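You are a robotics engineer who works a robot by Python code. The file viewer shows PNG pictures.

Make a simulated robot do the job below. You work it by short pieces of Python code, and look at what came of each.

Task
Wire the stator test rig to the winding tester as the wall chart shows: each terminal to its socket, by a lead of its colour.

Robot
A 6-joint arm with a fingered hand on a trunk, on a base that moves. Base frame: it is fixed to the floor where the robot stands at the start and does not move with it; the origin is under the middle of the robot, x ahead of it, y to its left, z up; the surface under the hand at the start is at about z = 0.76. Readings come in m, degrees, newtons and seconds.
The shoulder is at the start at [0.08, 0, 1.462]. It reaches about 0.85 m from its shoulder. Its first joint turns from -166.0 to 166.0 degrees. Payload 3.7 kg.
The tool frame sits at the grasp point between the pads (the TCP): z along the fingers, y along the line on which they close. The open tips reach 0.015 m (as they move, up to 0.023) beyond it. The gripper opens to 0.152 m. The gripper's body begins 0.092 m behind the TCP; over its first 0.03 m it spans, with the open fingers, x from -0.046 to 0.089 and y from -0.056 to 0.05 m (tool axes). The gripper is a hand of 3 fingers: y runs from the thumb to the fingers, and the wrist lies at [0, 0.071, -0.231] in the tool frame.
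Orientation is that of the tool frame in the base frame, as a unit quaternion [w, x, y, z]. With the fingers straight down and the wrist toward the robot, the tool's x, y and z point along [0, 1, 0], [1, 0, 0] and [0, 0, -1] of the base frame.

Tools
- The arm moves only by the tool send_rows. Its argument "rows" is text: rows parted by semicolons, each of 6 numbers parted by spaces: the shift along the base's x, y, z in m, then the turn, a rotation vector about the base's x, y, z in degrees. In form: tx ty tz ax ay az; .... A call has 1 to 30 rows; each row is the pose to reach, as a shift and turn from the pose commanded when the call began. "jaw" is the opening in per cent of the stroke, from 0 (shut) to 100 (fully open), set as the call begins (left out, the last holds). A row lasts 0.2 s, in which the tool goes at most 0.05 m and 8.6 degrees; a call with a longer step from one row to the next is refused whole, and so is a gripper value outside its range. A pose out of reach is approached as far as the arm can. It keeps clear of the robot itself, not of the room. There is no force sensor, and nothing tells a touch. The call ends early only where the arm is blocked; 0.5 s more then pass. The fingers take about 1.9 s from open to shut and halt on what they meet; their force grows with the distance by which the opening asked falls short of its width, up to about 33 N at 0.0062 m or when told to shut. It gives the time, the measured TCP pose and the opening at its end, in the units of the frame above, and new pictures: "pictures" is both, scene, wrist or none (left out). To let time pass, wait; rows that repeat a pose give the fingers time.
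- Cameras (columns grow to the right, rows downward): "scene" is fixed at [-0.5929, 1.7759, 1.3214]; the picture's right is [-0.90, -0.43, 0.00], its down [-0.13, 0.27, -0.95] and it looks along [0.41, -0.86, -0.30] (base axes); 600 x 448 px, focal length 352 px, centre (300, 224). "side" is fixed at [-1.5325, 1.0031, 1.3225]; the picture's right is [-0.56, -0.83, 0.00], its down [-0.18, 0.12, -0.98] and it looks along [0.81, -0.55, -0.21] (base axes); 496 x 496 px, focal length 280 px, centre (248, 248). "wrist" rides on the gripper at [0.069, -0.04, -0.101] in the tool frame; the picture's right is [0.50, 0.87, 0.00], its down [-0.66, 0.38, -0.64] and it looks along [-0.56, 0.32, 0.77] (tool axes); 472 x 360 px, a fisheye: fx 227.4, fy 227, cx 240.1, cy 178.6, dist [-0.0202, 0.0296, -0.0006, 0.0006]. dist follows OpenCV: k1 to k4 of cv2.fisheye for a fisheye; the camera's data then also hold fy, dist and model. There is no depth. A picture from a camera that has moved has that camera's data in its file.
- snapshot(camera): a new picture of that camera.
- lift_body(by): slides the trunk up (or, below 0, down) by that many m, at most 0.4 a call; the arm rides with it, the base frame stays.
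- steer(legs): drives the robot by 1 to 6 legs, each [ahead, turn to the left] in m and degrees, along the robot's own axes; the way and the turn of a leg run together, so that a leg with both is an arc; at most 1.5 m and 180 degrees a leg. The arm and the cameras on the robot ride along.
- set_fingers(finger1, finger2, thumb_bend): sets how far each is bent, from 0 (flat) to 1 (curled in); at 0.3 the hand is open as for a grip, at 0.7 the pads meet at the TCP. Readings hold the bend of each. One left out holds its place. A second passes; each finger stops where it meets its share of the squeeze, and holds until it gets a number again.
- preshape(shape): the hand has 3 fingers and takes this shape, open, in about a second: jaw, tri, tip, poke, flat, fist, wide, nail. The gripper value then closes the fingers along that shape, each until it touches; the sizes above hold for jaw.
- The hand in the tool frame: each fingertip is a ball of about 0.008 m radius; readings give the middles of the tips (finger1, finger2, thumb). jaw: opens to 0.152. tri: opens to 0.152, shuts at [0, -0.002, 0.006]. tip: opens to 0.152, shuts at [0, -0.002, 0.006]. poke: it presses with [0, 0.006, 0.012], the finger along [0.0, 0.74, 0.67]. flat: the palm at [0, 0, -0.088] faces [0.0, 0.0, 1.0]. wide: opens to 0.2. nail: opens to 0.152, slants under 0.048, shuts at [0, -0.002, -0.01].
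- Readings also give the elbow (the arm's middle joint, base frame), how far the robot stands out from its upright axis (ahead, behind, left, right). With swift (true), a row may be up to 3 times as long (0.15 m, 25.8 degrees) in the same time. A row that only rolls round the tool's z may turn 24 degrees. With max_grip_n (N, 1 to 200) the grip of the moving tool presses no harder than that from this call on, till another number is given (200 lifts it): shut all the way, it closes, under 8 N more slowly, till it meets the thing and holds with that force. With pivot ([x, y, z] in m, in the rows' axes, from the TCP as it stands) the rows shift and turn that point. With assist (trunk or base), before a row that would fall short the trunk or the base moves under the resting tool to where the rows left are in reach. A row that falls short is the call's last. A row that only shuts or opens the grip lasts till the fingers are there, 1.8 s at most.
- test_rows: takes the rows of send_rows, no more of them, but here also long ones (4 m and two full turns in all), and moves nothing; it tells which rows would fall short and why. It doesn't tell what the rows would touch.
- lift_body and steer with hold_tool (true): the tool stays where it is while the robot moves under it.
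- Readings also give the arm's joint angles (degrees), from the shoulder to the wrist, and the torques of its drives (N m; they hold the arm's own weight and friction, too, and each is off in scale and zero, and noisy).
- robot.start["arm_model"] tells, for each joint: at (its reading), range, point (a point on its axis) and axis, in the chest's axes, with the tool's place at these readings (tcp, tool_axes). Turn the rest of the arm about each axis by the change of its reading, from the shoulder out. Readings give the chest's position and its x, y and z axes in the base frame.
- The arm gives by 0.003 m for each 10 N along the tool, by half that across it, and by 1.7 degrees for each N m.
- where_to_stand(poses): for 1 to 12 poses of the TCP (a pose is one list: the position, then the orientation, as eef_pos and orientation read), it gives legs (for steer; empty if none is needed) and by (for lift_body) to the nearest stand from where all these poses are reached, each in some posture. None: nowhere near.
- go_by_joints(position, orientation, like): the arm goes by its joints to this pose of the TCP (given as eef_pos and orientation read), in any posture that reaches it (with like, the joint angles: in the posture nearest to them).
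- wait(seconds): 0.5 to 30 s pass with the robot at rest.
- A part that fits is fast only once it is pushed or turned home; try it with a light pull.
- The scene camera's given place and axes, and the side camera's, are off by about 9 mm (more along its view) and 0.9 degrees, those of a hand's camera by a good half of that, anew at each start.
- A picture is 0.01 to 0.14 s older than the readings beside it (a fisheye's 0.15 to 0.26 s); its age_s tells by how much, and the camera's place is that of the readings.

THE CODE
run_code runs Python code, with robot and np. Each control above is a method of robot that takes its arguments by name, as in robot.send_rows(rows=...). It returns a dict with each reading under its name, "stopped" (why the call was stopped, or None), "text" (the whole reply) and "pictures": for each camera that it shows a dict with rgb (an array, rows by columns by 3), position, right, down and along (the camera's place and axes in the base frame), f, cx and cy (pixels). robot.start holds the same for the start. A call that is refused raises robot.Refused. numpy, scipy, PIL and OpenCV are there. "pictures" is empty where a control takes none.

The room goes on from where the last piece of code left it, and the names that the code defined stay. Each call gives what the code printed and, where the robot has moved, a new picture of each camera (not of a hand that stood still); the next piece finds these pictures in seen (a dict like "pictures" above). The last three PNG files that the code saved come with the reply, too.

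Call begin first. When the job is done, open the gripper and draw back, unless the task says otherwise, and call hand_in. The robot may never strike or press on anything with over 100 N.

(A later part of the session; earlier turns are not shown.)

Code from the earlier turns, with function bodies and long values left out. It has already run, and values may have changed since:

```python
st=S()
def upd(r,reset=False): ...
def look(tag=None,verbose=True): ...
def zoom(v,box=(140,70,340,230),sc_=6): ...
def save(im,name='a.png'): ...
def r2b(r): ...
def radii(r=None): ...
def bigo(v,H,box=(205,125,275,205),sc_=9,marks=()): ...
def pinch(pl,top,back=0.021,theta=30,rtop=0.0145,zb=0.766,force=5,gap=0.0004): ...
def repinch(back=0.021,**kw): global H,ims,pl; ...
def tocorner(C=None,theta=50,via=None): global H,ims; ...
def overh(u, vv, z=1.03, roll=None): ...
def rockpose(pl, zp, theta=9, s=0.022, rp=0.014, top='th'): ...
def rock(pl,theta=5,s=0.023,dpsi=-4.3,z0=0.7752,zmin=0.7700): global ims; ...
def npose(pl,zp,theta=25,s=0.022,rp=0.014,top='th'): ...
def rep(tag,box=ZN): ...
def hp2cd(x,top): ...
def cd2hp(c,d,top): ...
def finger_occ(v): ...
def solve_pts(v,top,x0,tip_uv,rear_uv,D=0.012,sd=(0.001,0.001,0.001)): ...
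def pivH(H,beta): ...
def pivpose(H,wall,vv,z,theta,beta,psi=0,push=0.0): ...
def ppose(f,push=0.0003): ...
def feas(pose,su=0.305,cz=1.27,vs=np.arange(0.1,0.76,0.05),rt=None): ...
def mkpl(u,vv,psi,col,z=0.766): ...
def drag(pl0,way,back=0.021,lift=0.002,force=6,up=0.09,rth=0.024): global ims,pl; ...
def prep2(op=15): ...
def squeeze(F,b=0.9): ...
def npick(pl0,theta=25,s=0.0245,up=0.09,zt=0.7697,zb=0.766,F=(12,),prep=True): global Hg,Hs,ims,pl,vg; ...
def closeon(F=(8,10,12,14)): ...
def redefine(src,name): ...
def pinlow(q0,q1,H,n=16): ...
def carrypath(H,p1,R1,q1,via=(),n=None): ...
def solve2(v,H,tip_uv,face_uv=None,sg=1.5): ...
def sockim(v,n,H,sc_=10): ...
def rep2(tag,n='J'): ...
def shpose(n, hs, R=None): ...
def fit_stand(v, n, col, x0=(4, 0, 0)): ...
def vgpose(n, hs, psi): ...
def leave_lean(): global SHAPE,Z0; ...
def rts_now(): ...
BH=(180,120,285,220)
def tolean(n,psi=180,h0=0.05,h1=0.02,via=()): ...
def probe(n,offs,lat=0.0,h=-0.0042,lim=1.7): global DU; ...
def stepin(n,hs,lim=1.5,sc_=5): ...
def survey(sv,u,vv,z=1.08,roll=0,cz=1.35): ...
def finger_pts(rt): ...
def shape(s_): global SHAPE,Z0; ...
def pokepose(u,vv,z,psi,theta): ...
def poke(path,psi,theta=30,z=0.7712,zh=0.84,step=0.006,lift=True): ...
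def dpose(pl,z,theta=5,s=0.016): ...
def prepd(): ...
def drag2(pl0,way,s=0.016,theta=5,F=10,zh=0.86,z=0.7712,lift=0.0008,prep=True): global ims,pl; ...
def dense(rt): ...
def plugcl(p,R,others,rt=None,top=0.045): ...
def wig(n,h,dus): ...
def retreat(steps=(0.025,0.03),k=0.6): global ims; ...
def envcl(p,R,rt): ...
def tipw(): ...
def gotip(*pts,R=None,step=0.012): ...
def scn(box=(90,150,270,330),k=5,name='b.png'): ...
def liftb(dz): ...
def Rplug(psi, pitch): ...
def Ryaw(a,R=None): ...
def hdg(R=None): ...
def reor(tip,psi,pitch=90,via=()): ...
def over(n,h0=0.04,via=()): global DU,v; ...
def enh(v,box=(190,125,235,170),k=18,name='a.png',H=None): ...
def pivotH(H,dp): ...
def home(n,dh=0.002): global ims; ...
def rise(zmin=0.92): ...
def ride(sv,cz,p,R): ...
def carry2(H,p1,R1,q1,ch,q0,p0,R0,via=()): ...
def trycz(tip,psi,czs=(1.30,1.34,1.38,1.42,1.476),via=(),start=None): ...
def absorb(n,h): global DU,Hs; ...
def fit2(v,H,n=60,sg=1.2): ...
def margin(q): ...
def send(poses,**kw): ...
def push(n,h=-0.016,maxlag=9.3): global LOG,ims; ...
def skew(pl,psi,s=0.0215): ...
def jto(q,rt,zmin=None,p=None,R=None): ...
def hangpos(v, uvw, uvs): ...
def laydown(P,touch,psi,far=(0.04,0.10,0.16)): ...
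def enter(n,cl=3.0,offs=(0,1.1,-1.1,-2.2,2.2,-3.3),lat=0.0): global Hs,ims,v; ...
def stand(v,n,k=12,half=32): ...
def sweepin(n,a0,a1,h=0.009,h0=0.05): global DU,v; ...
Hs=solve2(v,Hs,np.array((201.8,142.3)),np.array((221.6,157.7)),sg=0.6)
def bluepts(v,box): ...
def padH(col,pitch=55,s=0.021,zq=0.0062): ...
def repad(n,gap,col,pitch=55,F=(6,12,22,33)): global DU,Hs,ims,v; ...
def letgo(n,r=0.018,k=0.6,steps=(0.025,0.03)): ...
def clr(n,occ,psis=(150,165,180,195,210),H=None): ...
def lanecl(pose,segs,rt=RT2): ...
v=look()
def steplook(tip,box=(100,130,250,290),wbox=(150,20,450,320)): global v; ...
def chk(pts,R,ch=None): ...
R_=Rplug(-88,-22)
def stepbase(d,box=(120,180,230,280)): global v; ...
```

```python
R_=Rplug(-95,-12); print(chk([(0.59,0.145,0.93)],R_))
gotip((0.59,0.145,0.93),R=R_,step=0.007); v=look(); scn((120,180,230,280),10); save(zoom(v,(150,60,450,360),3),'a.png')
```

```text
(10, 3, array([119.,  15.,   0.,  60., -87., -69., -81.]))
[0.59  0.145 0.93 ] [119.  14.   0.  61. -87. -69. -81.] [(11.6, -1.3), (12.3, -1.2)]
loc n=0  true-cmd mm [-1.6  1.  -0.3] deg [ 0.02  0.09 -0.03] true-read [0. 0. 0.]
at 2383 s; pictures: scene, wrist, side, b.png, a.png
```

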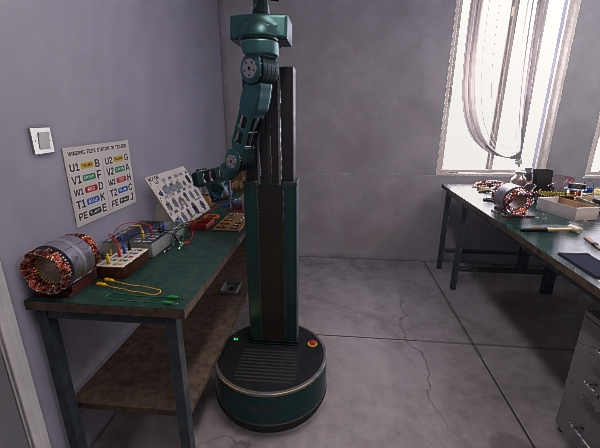

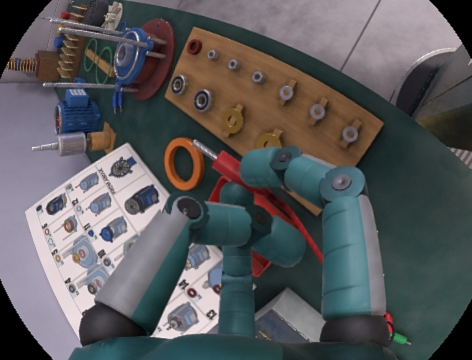

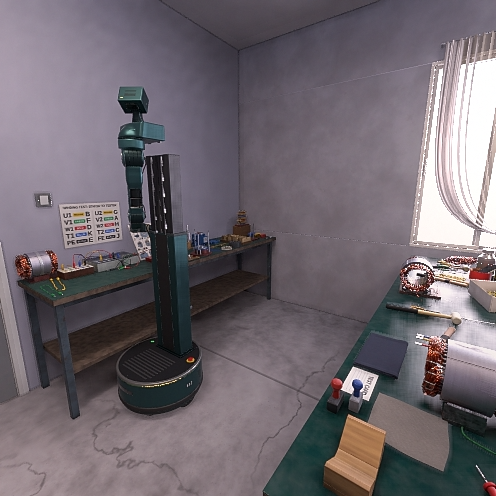

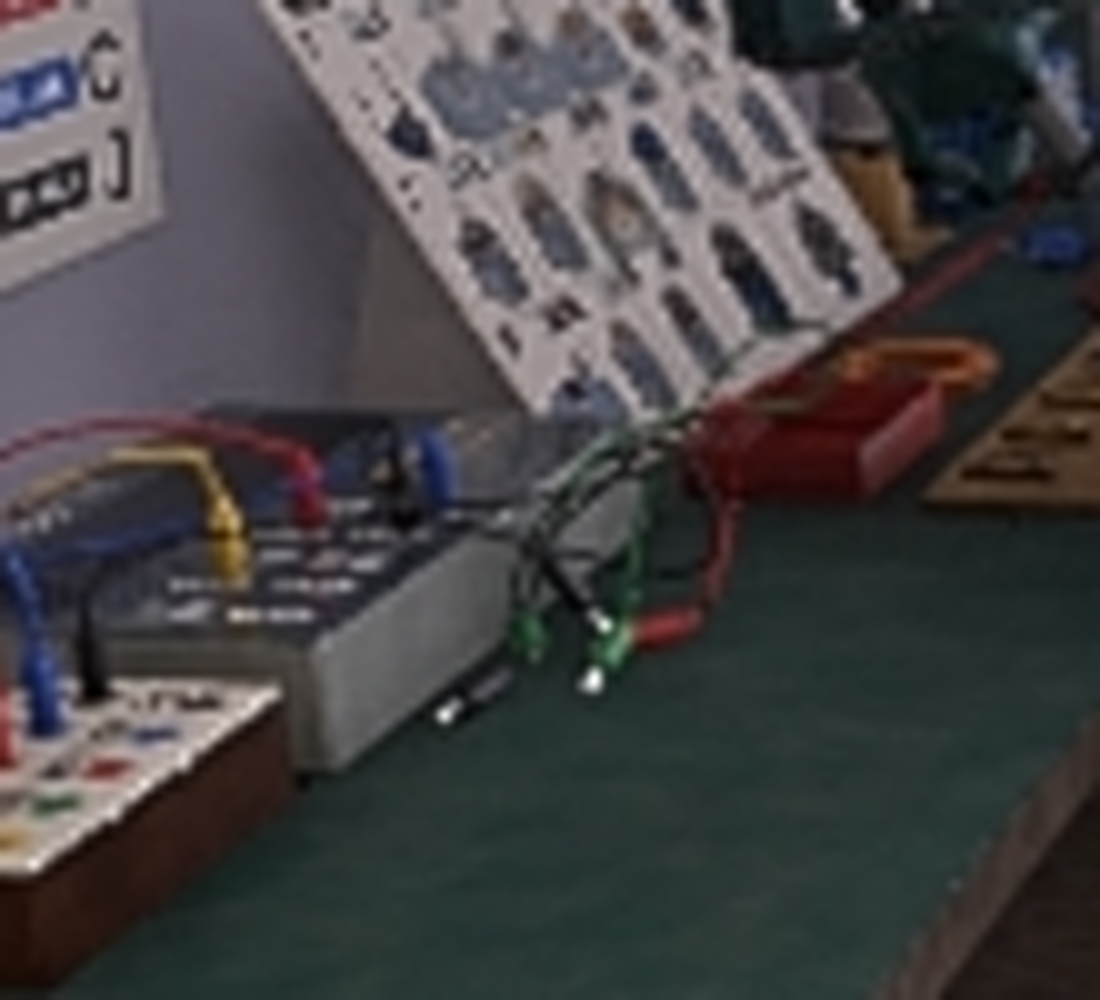

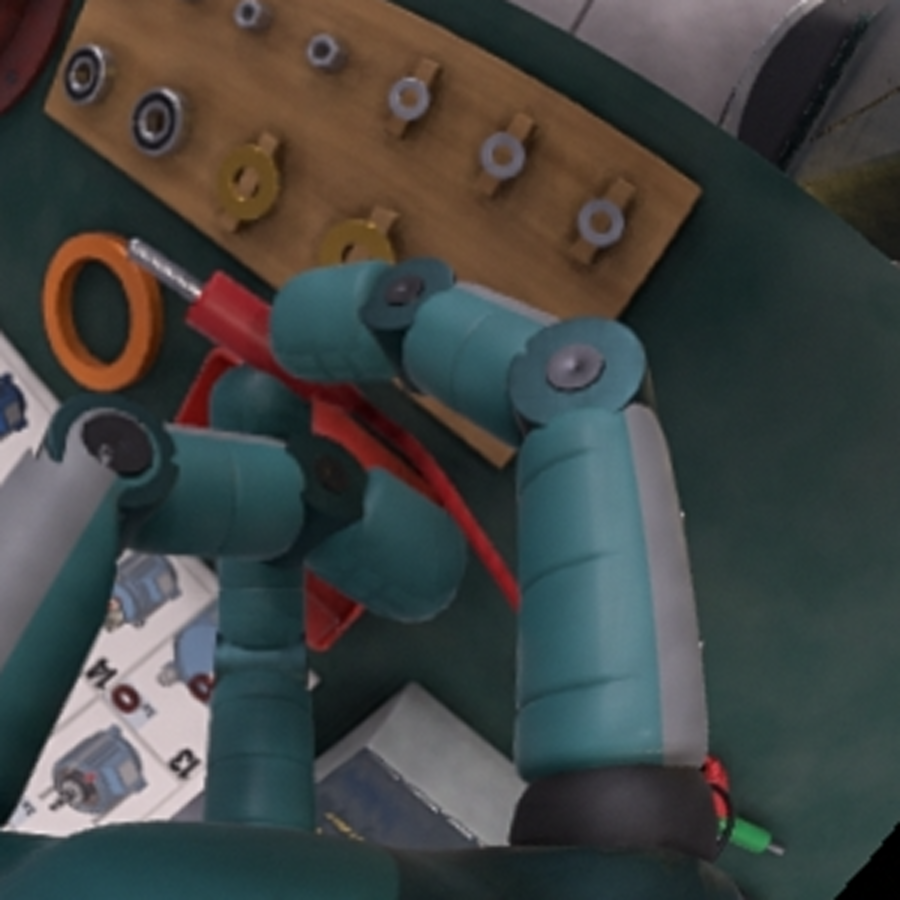

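```python
stepbase(-0.04)
```

```text
None [0.589 0.103 0.929] [(11.6, -1.3), (12.3, -1.2)]
loc n=0  true-cmd mm [0.2 2.  0. ] deg [-0.22  0.01 -0.11] true-read [0. 0. 0.]
at 2386 s; pictures: scene, wrist, side, b.png, a.png
```

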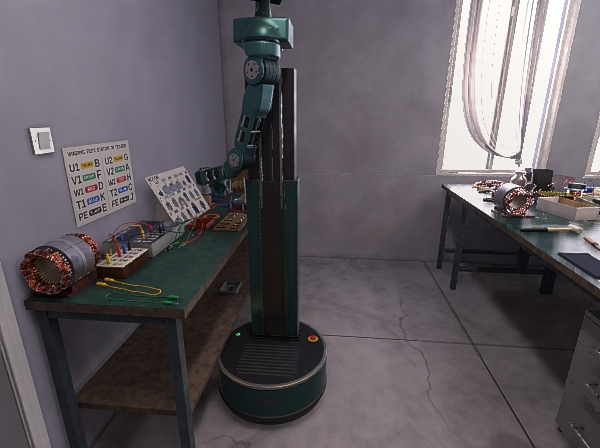

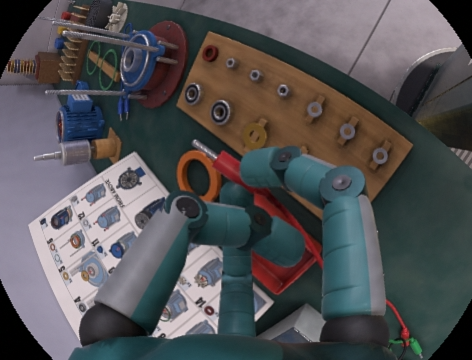

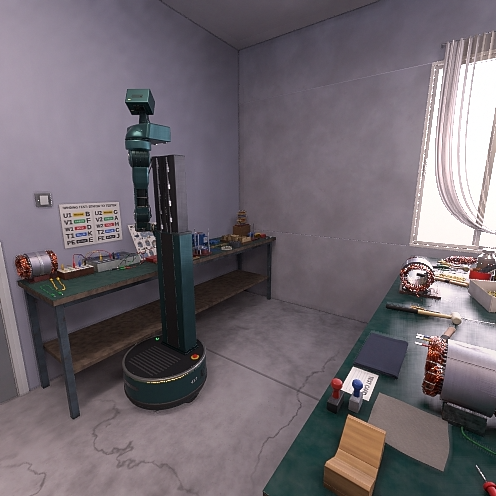

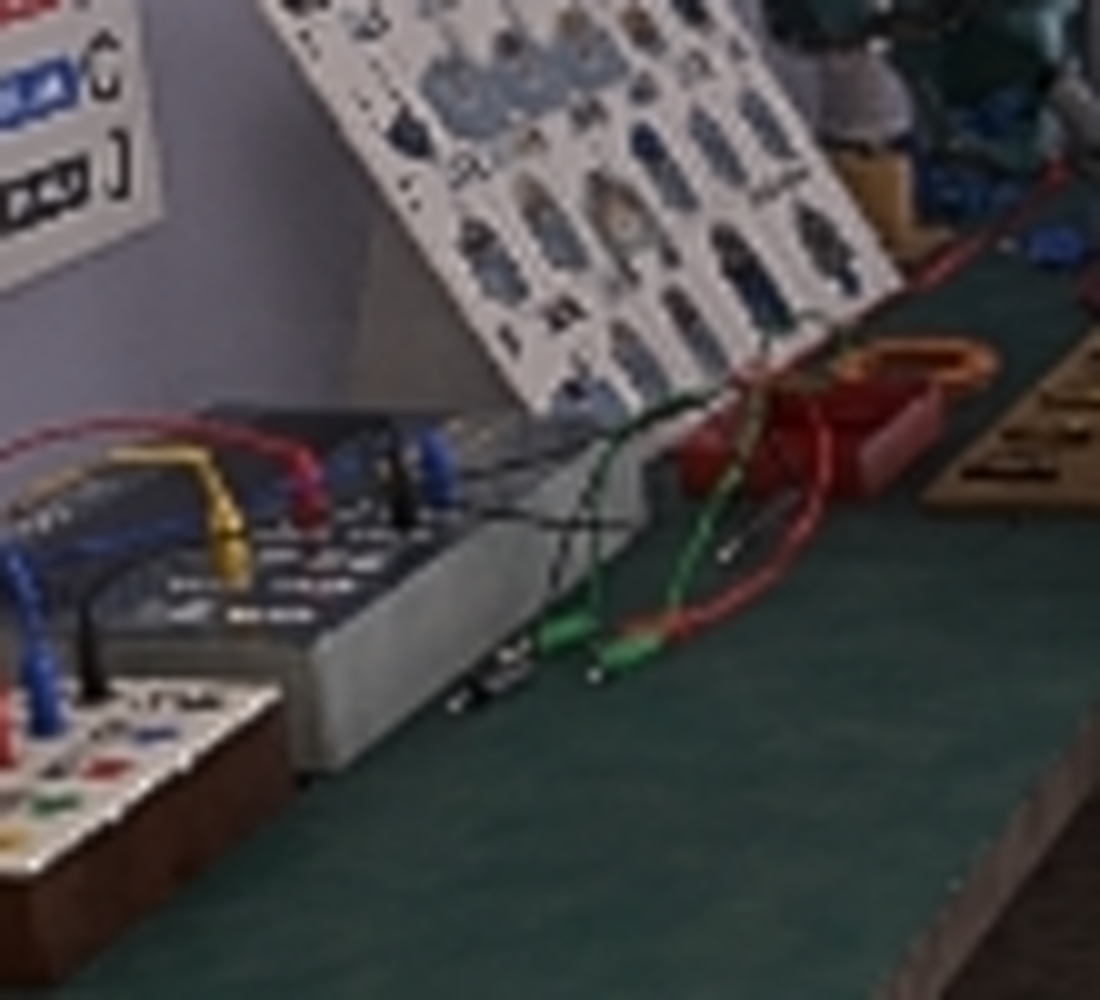

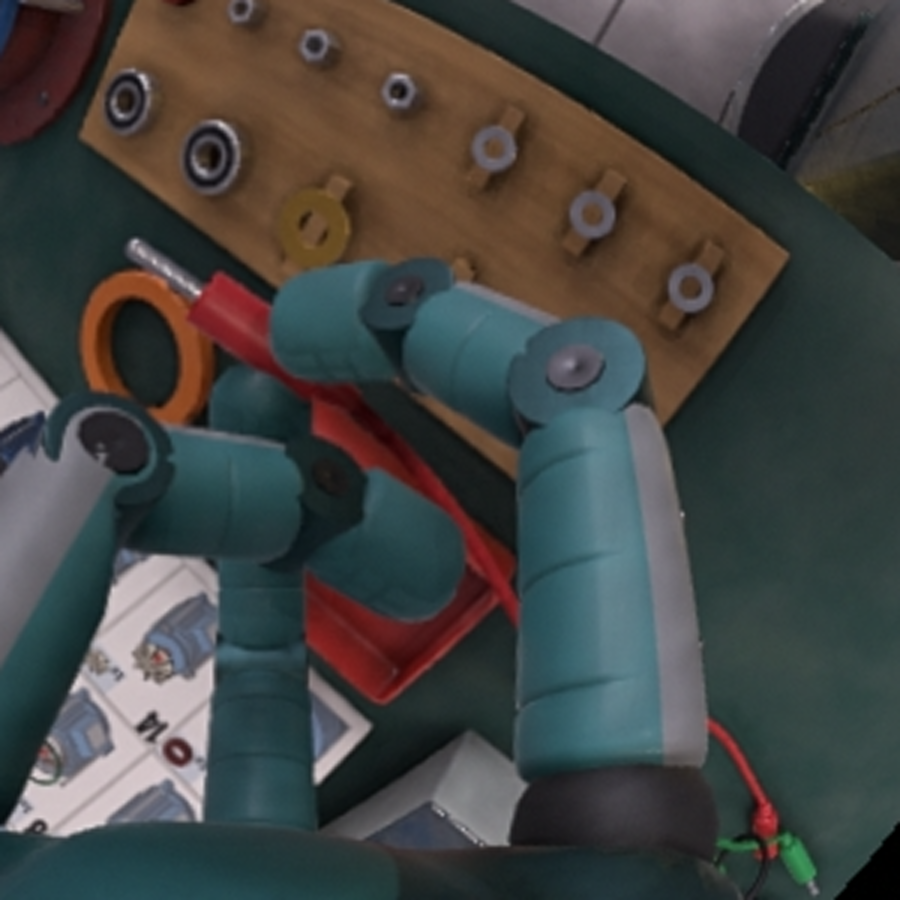

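```python
stepbase(-0.03)
```

```text
None [0.59  0.074 0.929] [(11.6, -1.3), (12.3, -1.2)]
loc n=0  true-cmd mm [0.7 1.7 0.5] deg [-0.22 -0.02  0.15] true-read [0. 0. 0.]
at 2388 s; pictures: scene, wrist, side, b.png, a.png
```

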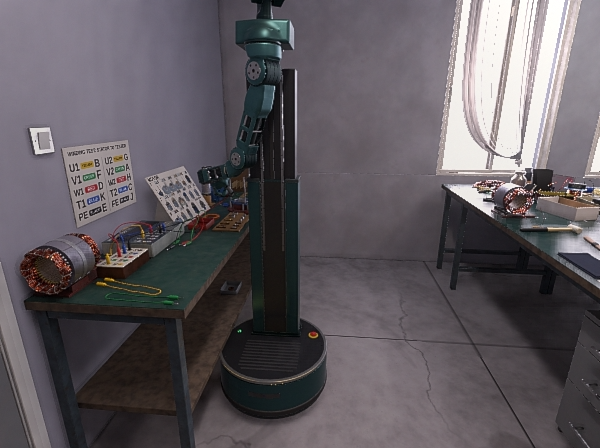

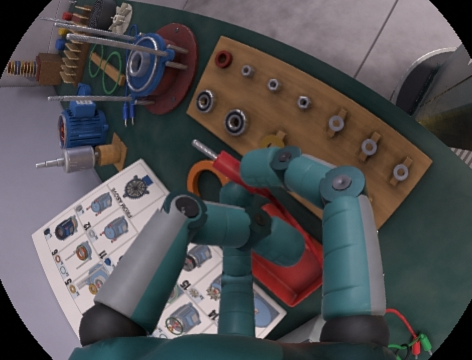

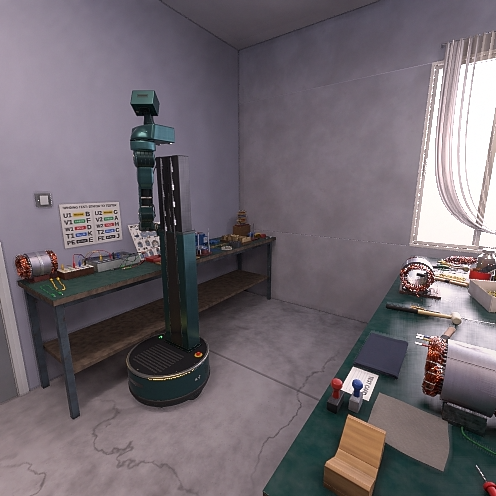

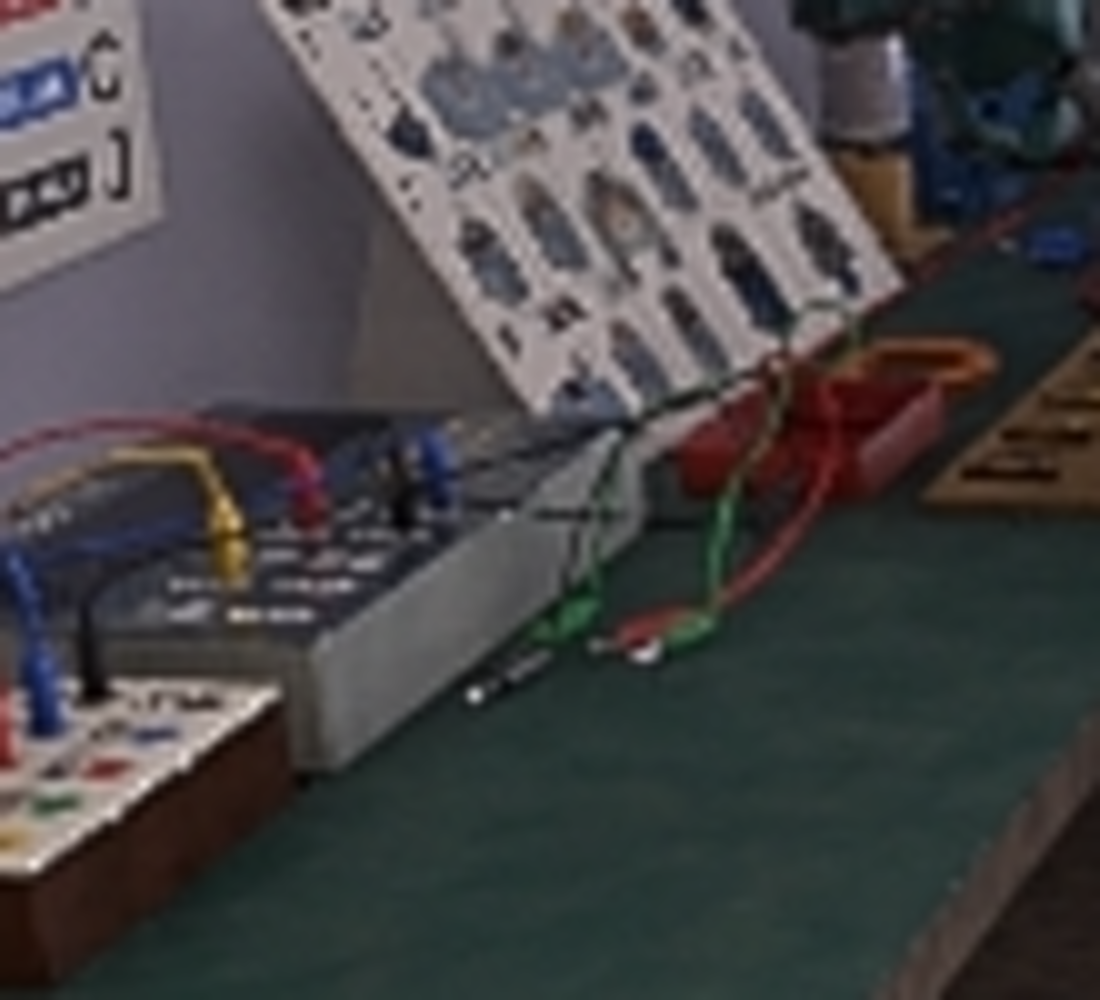

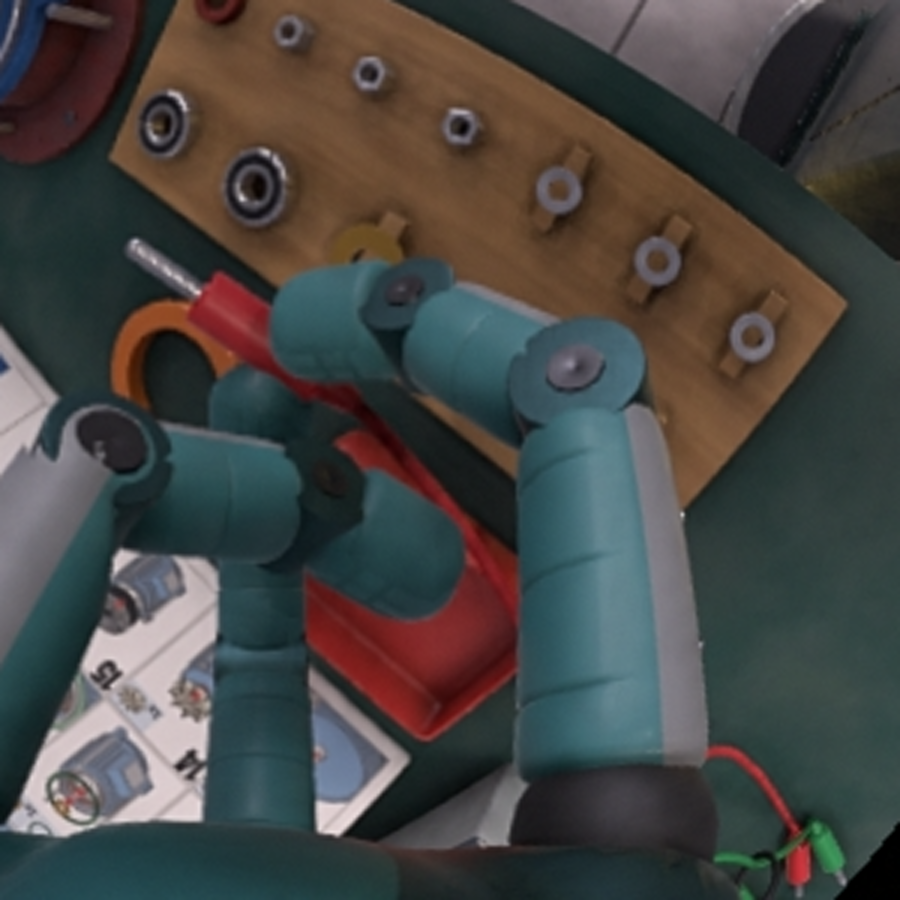

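```python
stepbase(-0.025,box=(130,190,230,270)); save(zoom(robot.snapshot(camera='side')['pictures']['side'],(70,225,170,285),10),'c.png')
```

```text
None [0.59  0.049 0.929] [(11.6, -1.3), (12.3, -1.2)]
loc n=0  true-cmd mm [0.4 2.2 0.8] deg [-0.22  0.01 -0.11] true-read [0. 0. 0.]
at 2390 s; pictures: scene, wrist, side, b.png, a.png, c.png
```

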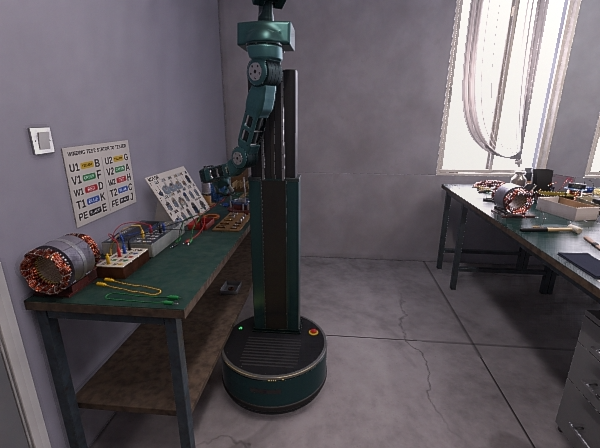

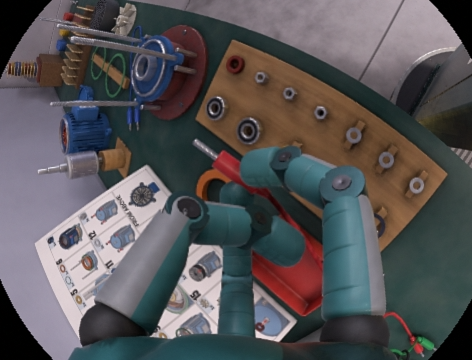

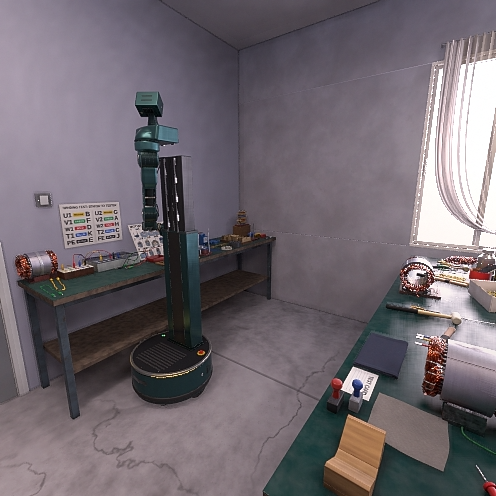

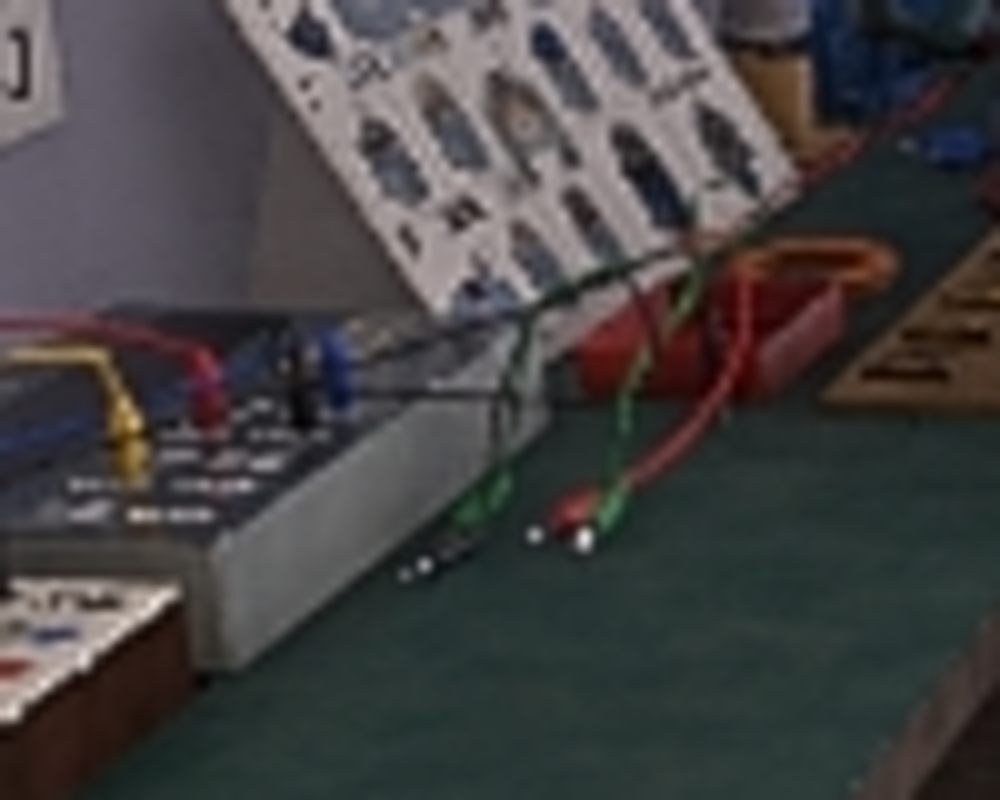

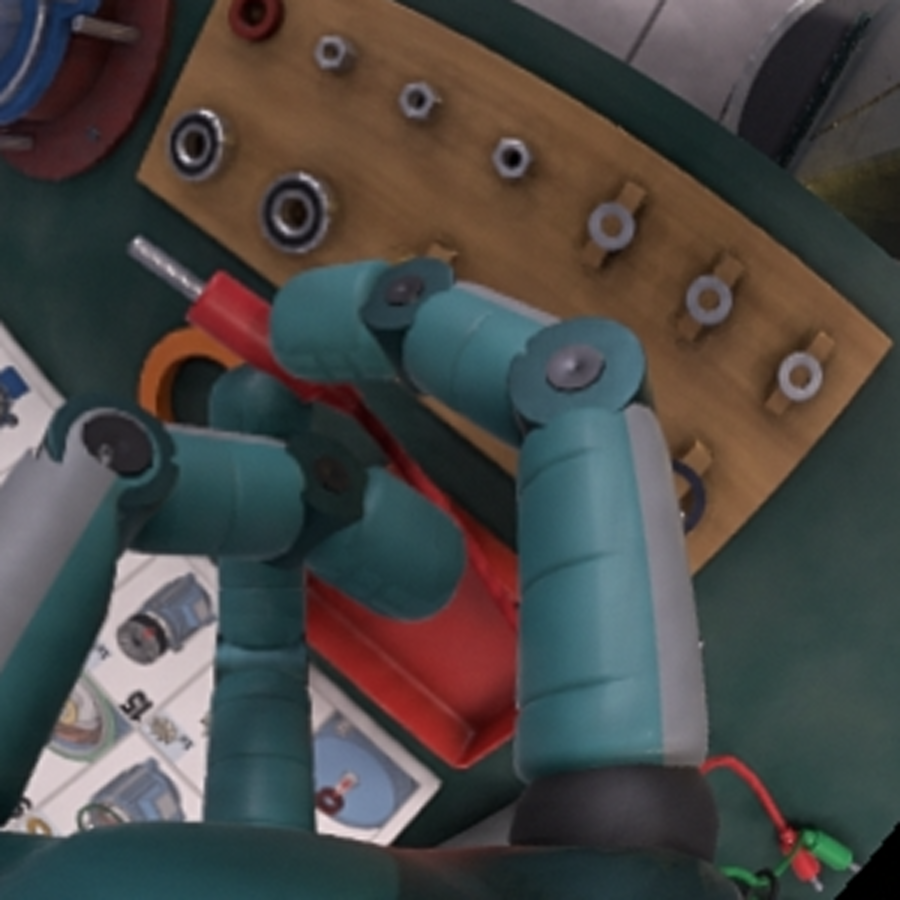

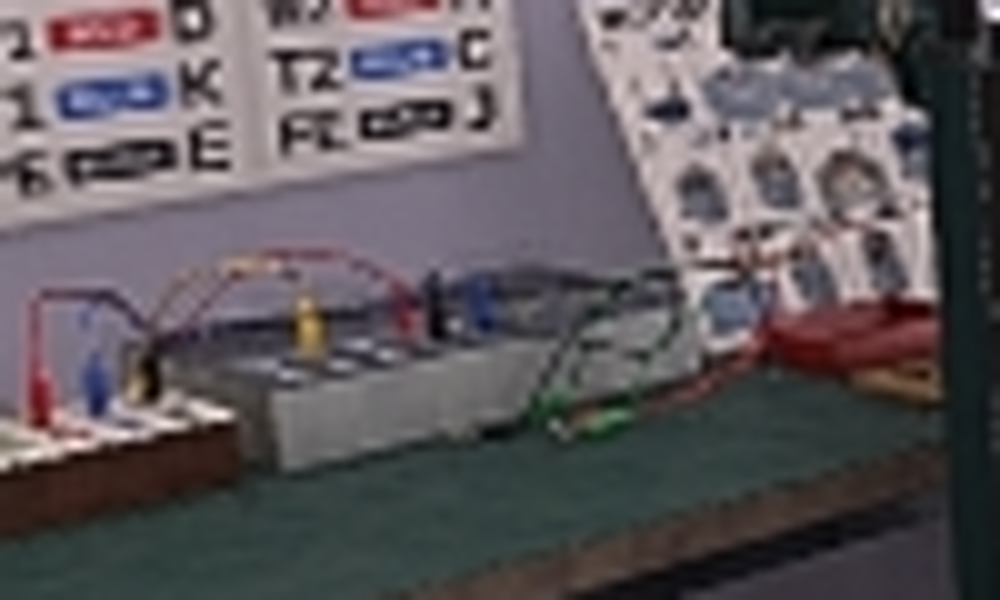

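```python
R_=Rplug(-100,-12); print(chk([(0.53,0.06,0.925)],R_),chk([(0.53,0.06,0.925)],st.R))
try: gotip((0.53,0.055,0.925),step=0.005)
except AssertionError as e:
    print(e); r=robot.steer(legs=[[-0.06,0]],hold_tool=True); upd(r,True); gotip((0.53,0.055,0.925),step=0.005)
v=look(); scn((140,190,240,270),10); save(zoom(robot.snapshot(camera='side')['pictures']['side'],(70,225,170,285),10),'c.png')
```

```text
(8, 2, array([122.,   7.,   0.,  69., -86., -72., -83.])) (7, 3, array([123.,   4.,   0.,  74., -86., -65., -85.]))
[0.53  0.055 0.925] [124.   4.   0.  74. -86. -65. -85.] [(11.6, -1.3), (12.3, -1.2)]
loc n=0  true-cmd mm [-0.1  2.   1.2] deg [-0.12 -0.01 -0.11] true-read [0. 0. 0.]
at 2394 s; pictures: scene, wrist, side, b.png, c.png
```

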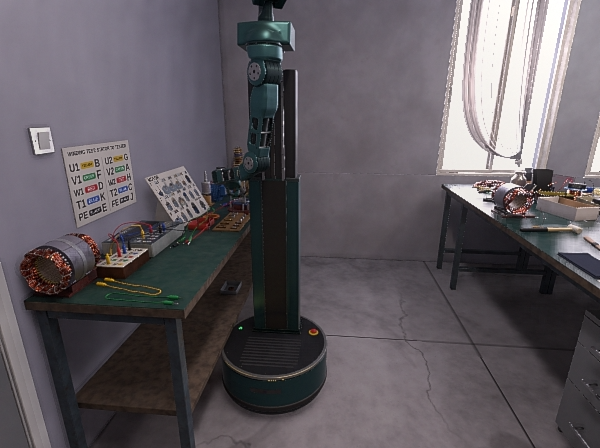

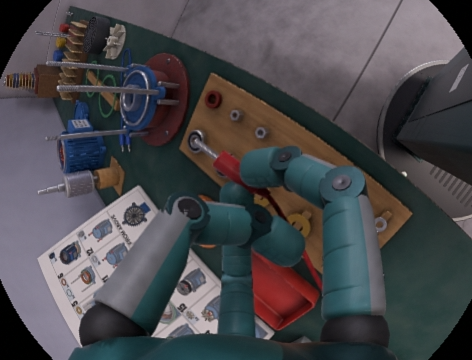

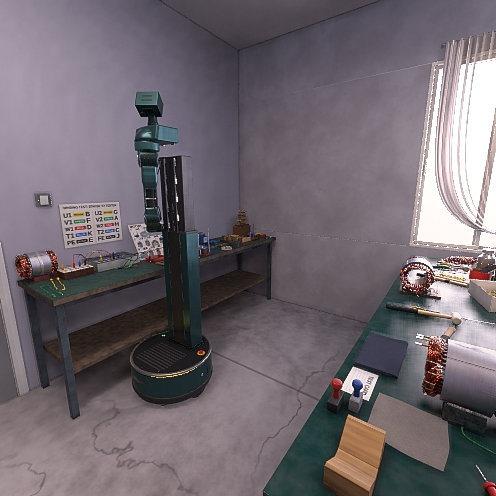

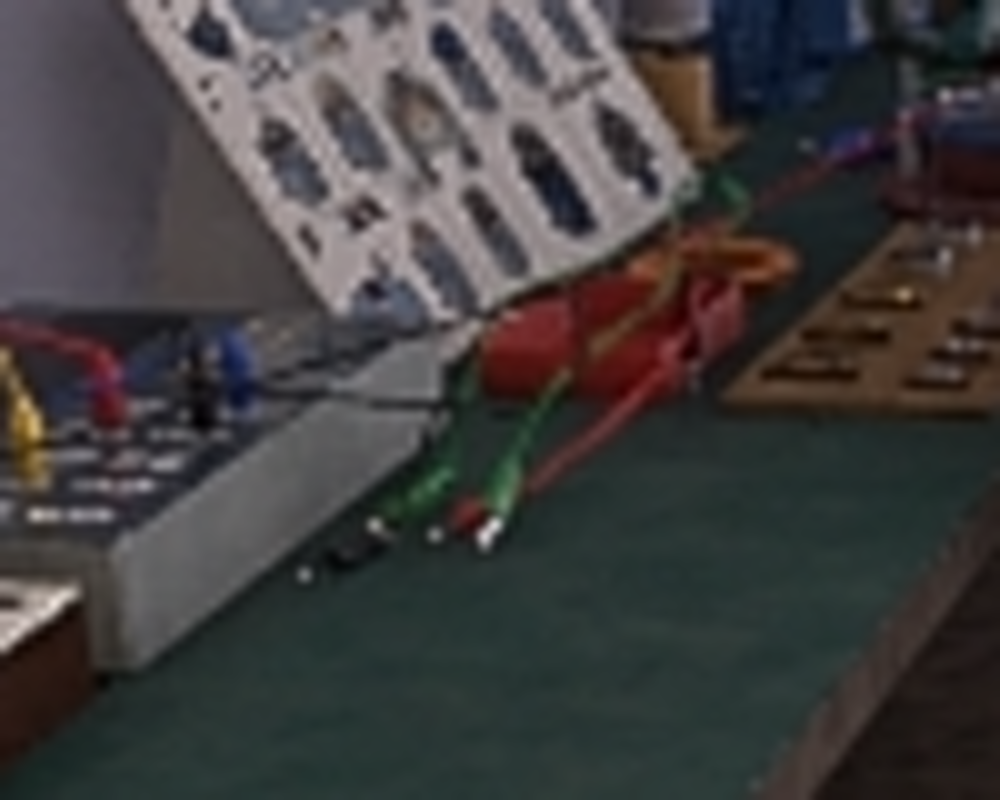

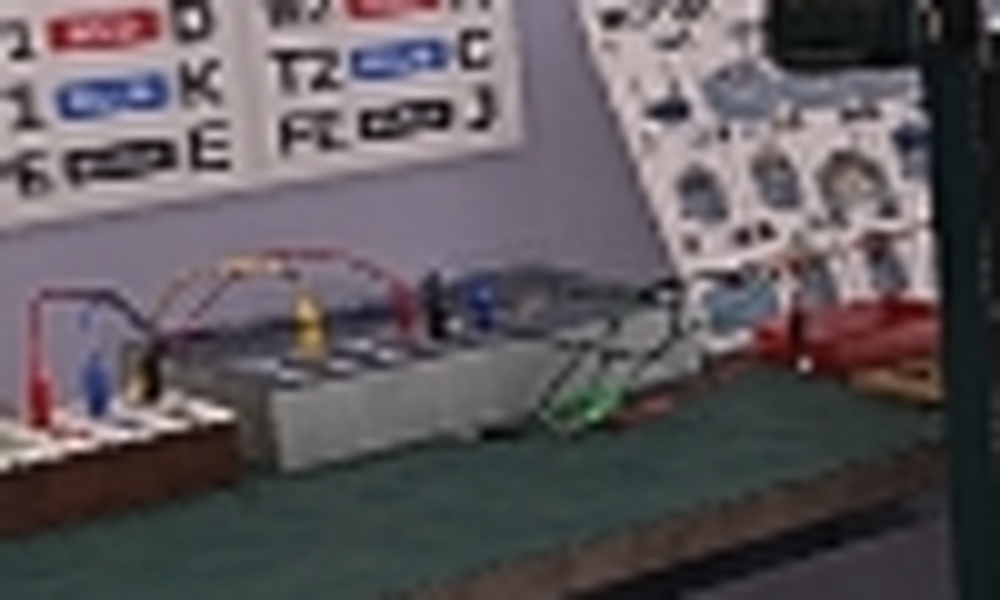

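```python
def stepbase(d,box=(140,190,240,270),sbox=(80,225,180,285)):
    global v
    r=robot.steer(legs=[[d,0]]); upd(r,True); print(r['stopped'],tipw().round(3),radii()[:2],np.round(st.r['joint torques'],1)); v=look(verbose=False); scn(box,10); save(zoom(robot.snapshot(camera='side')['pictures']['side'],sbox,10),'c.png')
print(np.round(st.r['joint torques'],1))
stepbase(-0.03)
```

```text
[ 1.4  8.2 -0.3  4.9 -1.6 -0.5  0. ]
None [0.53  0.024 0.925] [(11.6, -1.3), (12.3, -1.2)] [ 1.6  6.8 -0.7  4.8 -1.4 -0.6  0. ]
at 2397 s; pictures: scene, wrist, side, b.png, c.png
```

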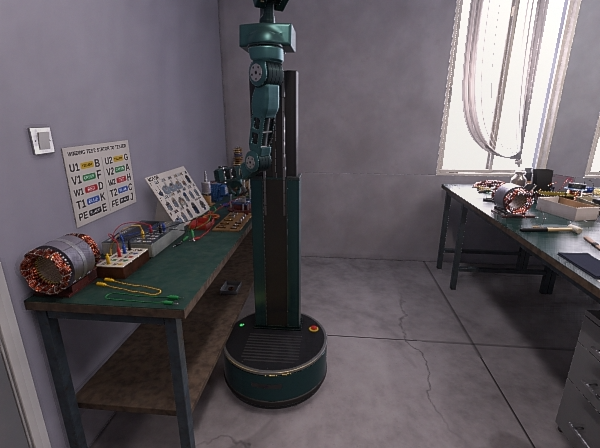

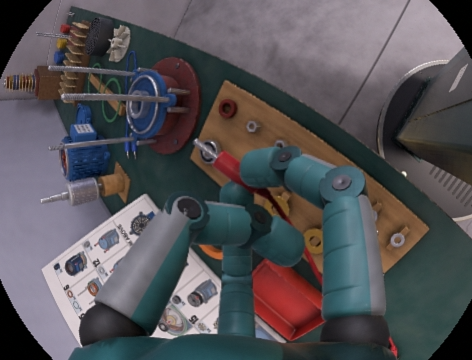

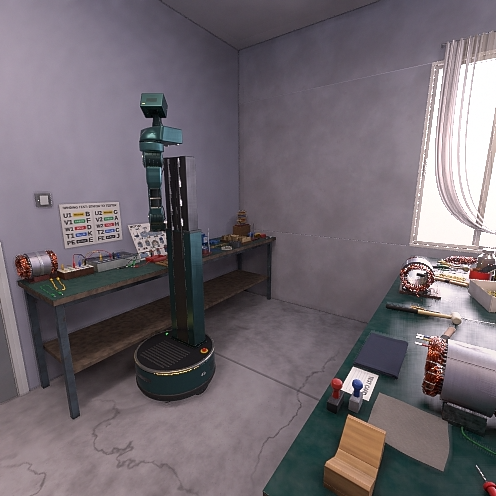

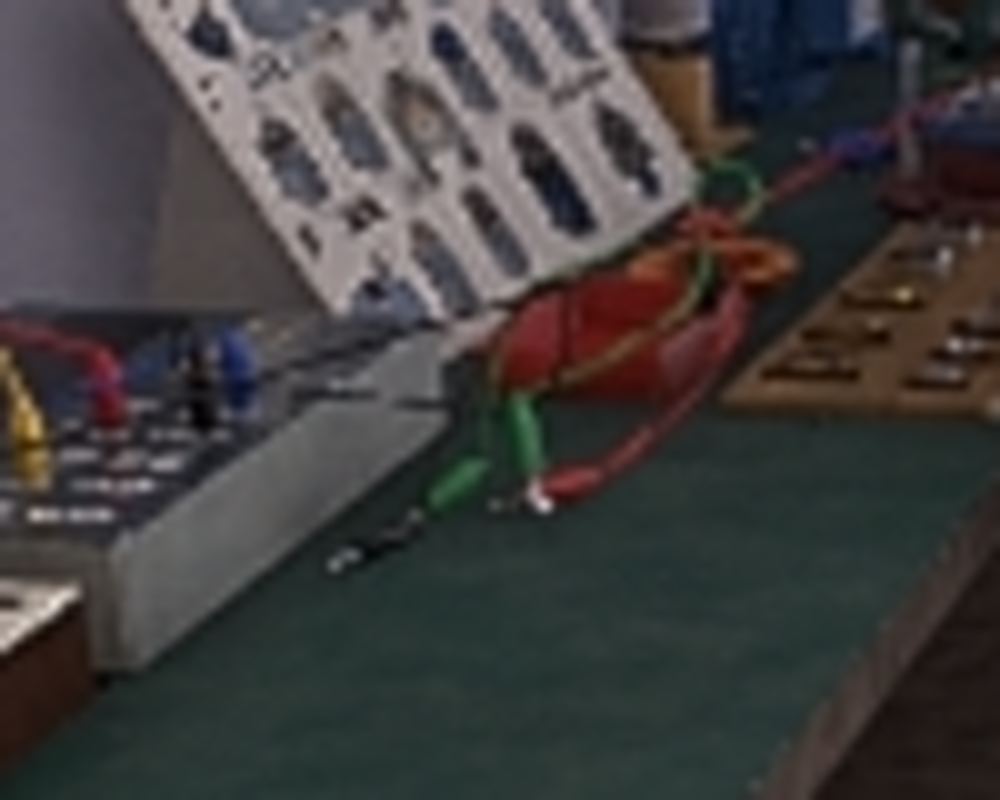

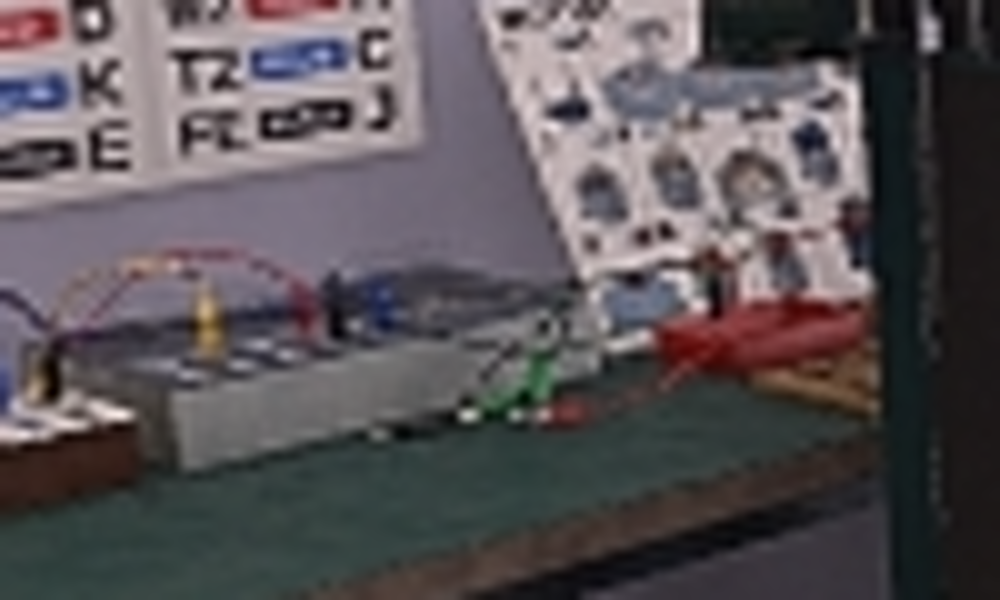

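```python
stepbase(-0.018); save(bigo(v,Hs,BH,7),'a.png')
```

```text
None [0.53  0.007 0.924] [(11.6, -1.3), (12.3, -1.2)] [ 0.7  7.4 -0.7  5.1 -1.  -0.3  0.1]
at 2399 s; pictures: scene, wrist, side, b.png, c.png, a.png
```

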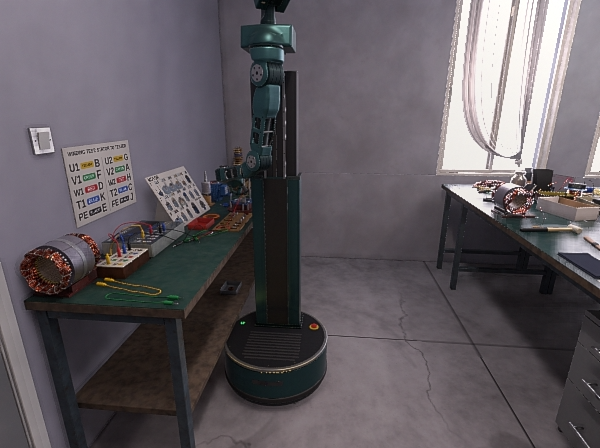

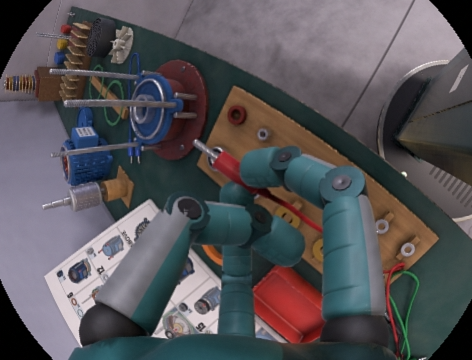

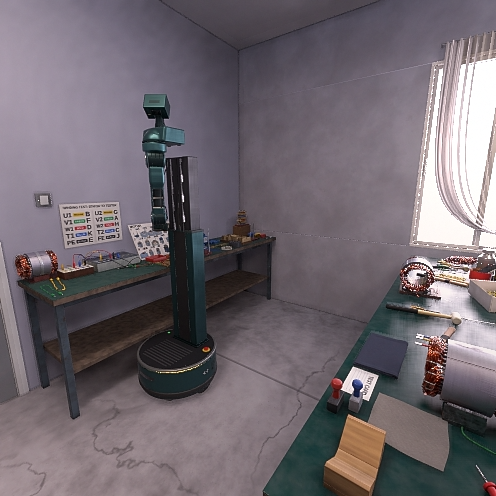

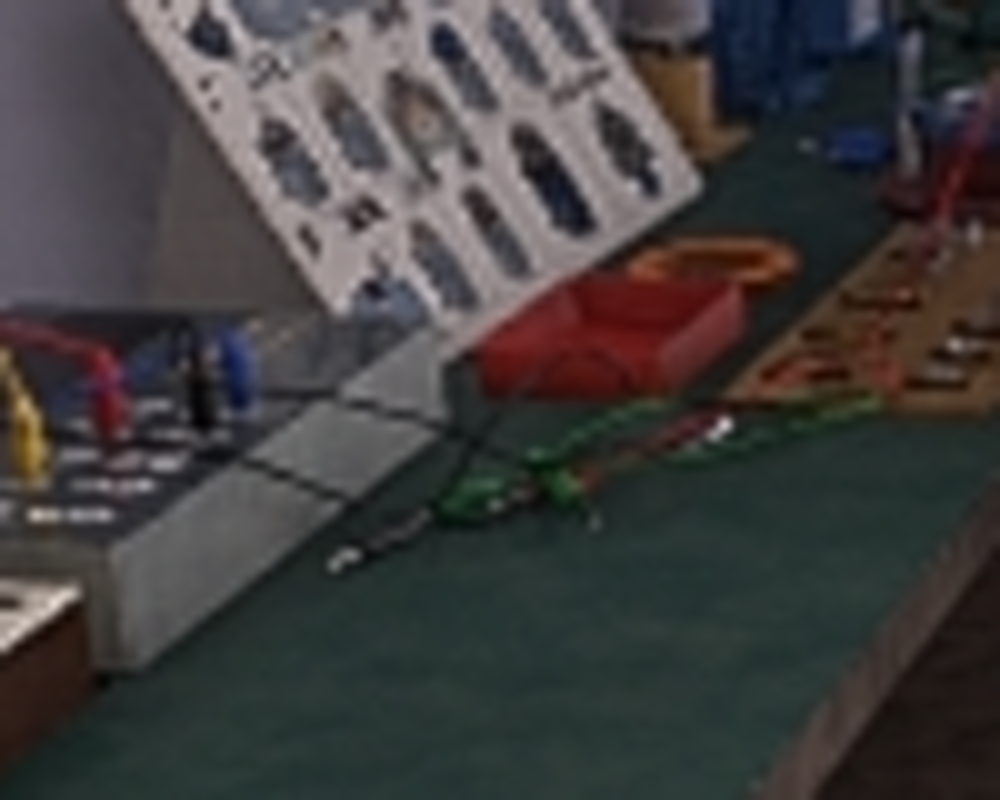

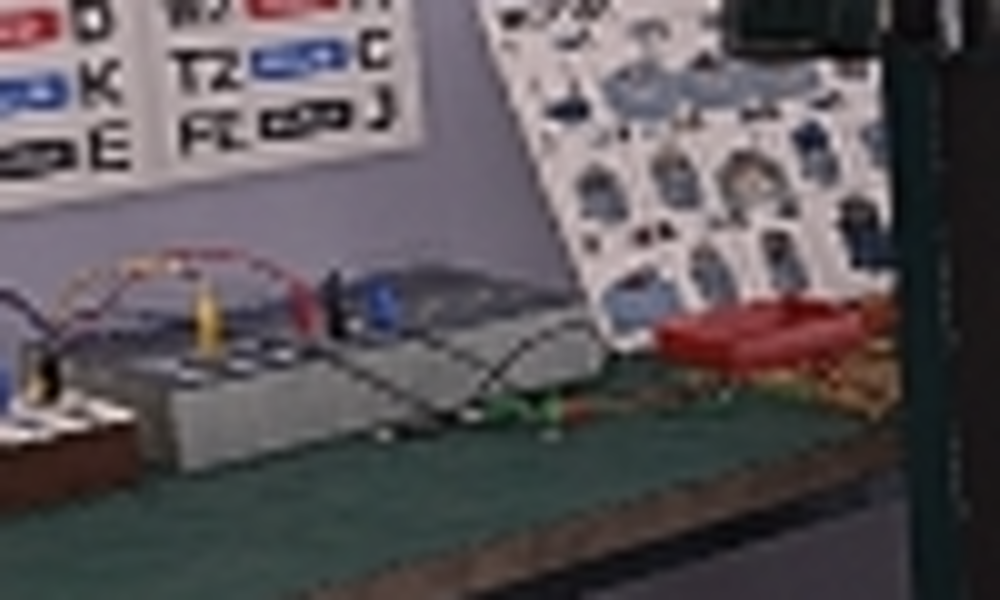

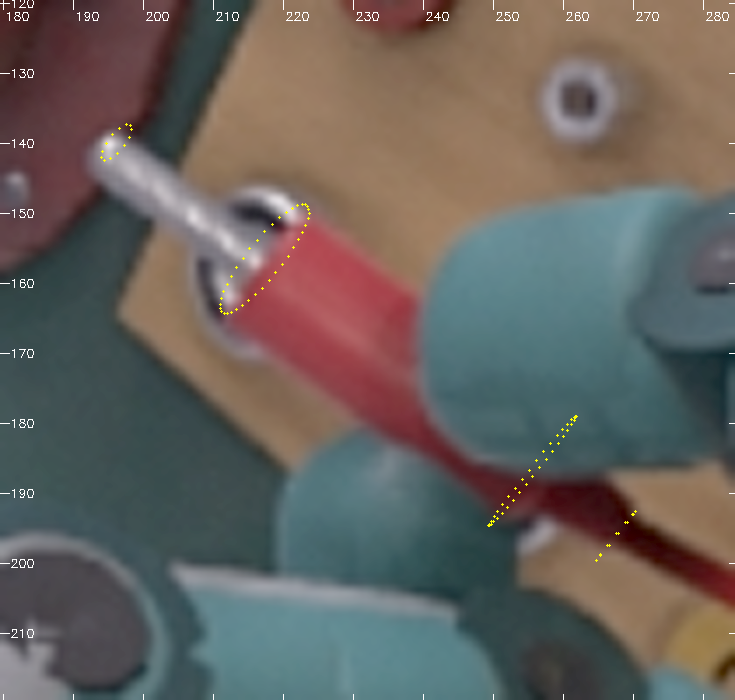

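```python
pts=[(0.54,0.04,0.99),(0.56,0.14,1.05),(0.60,0.24,1.08)]; print(chk(pts,st.R))
gotip(*pts[:2],step=0.007); v=look(); scn((140,170,250,270),9); save(zoom(v,(172,60,472,360),3),'a.png')
```

```text
(4, 3, array([  80.,    7.,    0.,  104.,  -89., -111., -114.]))
[0.56 0.14 1.05] [  98.   -1.    0.  107.  -82.  -94. -110.] [(11.6, -1.3), (12.3, -1.2)]
loc n=0  true-cmd mm [-1.1  1.7  1.2] deg [-0.09  0.09 -0.15] true-read [0. 0. 0.]
at 2406 s; pictures: scene, wrist, side, b.png, a.png
```

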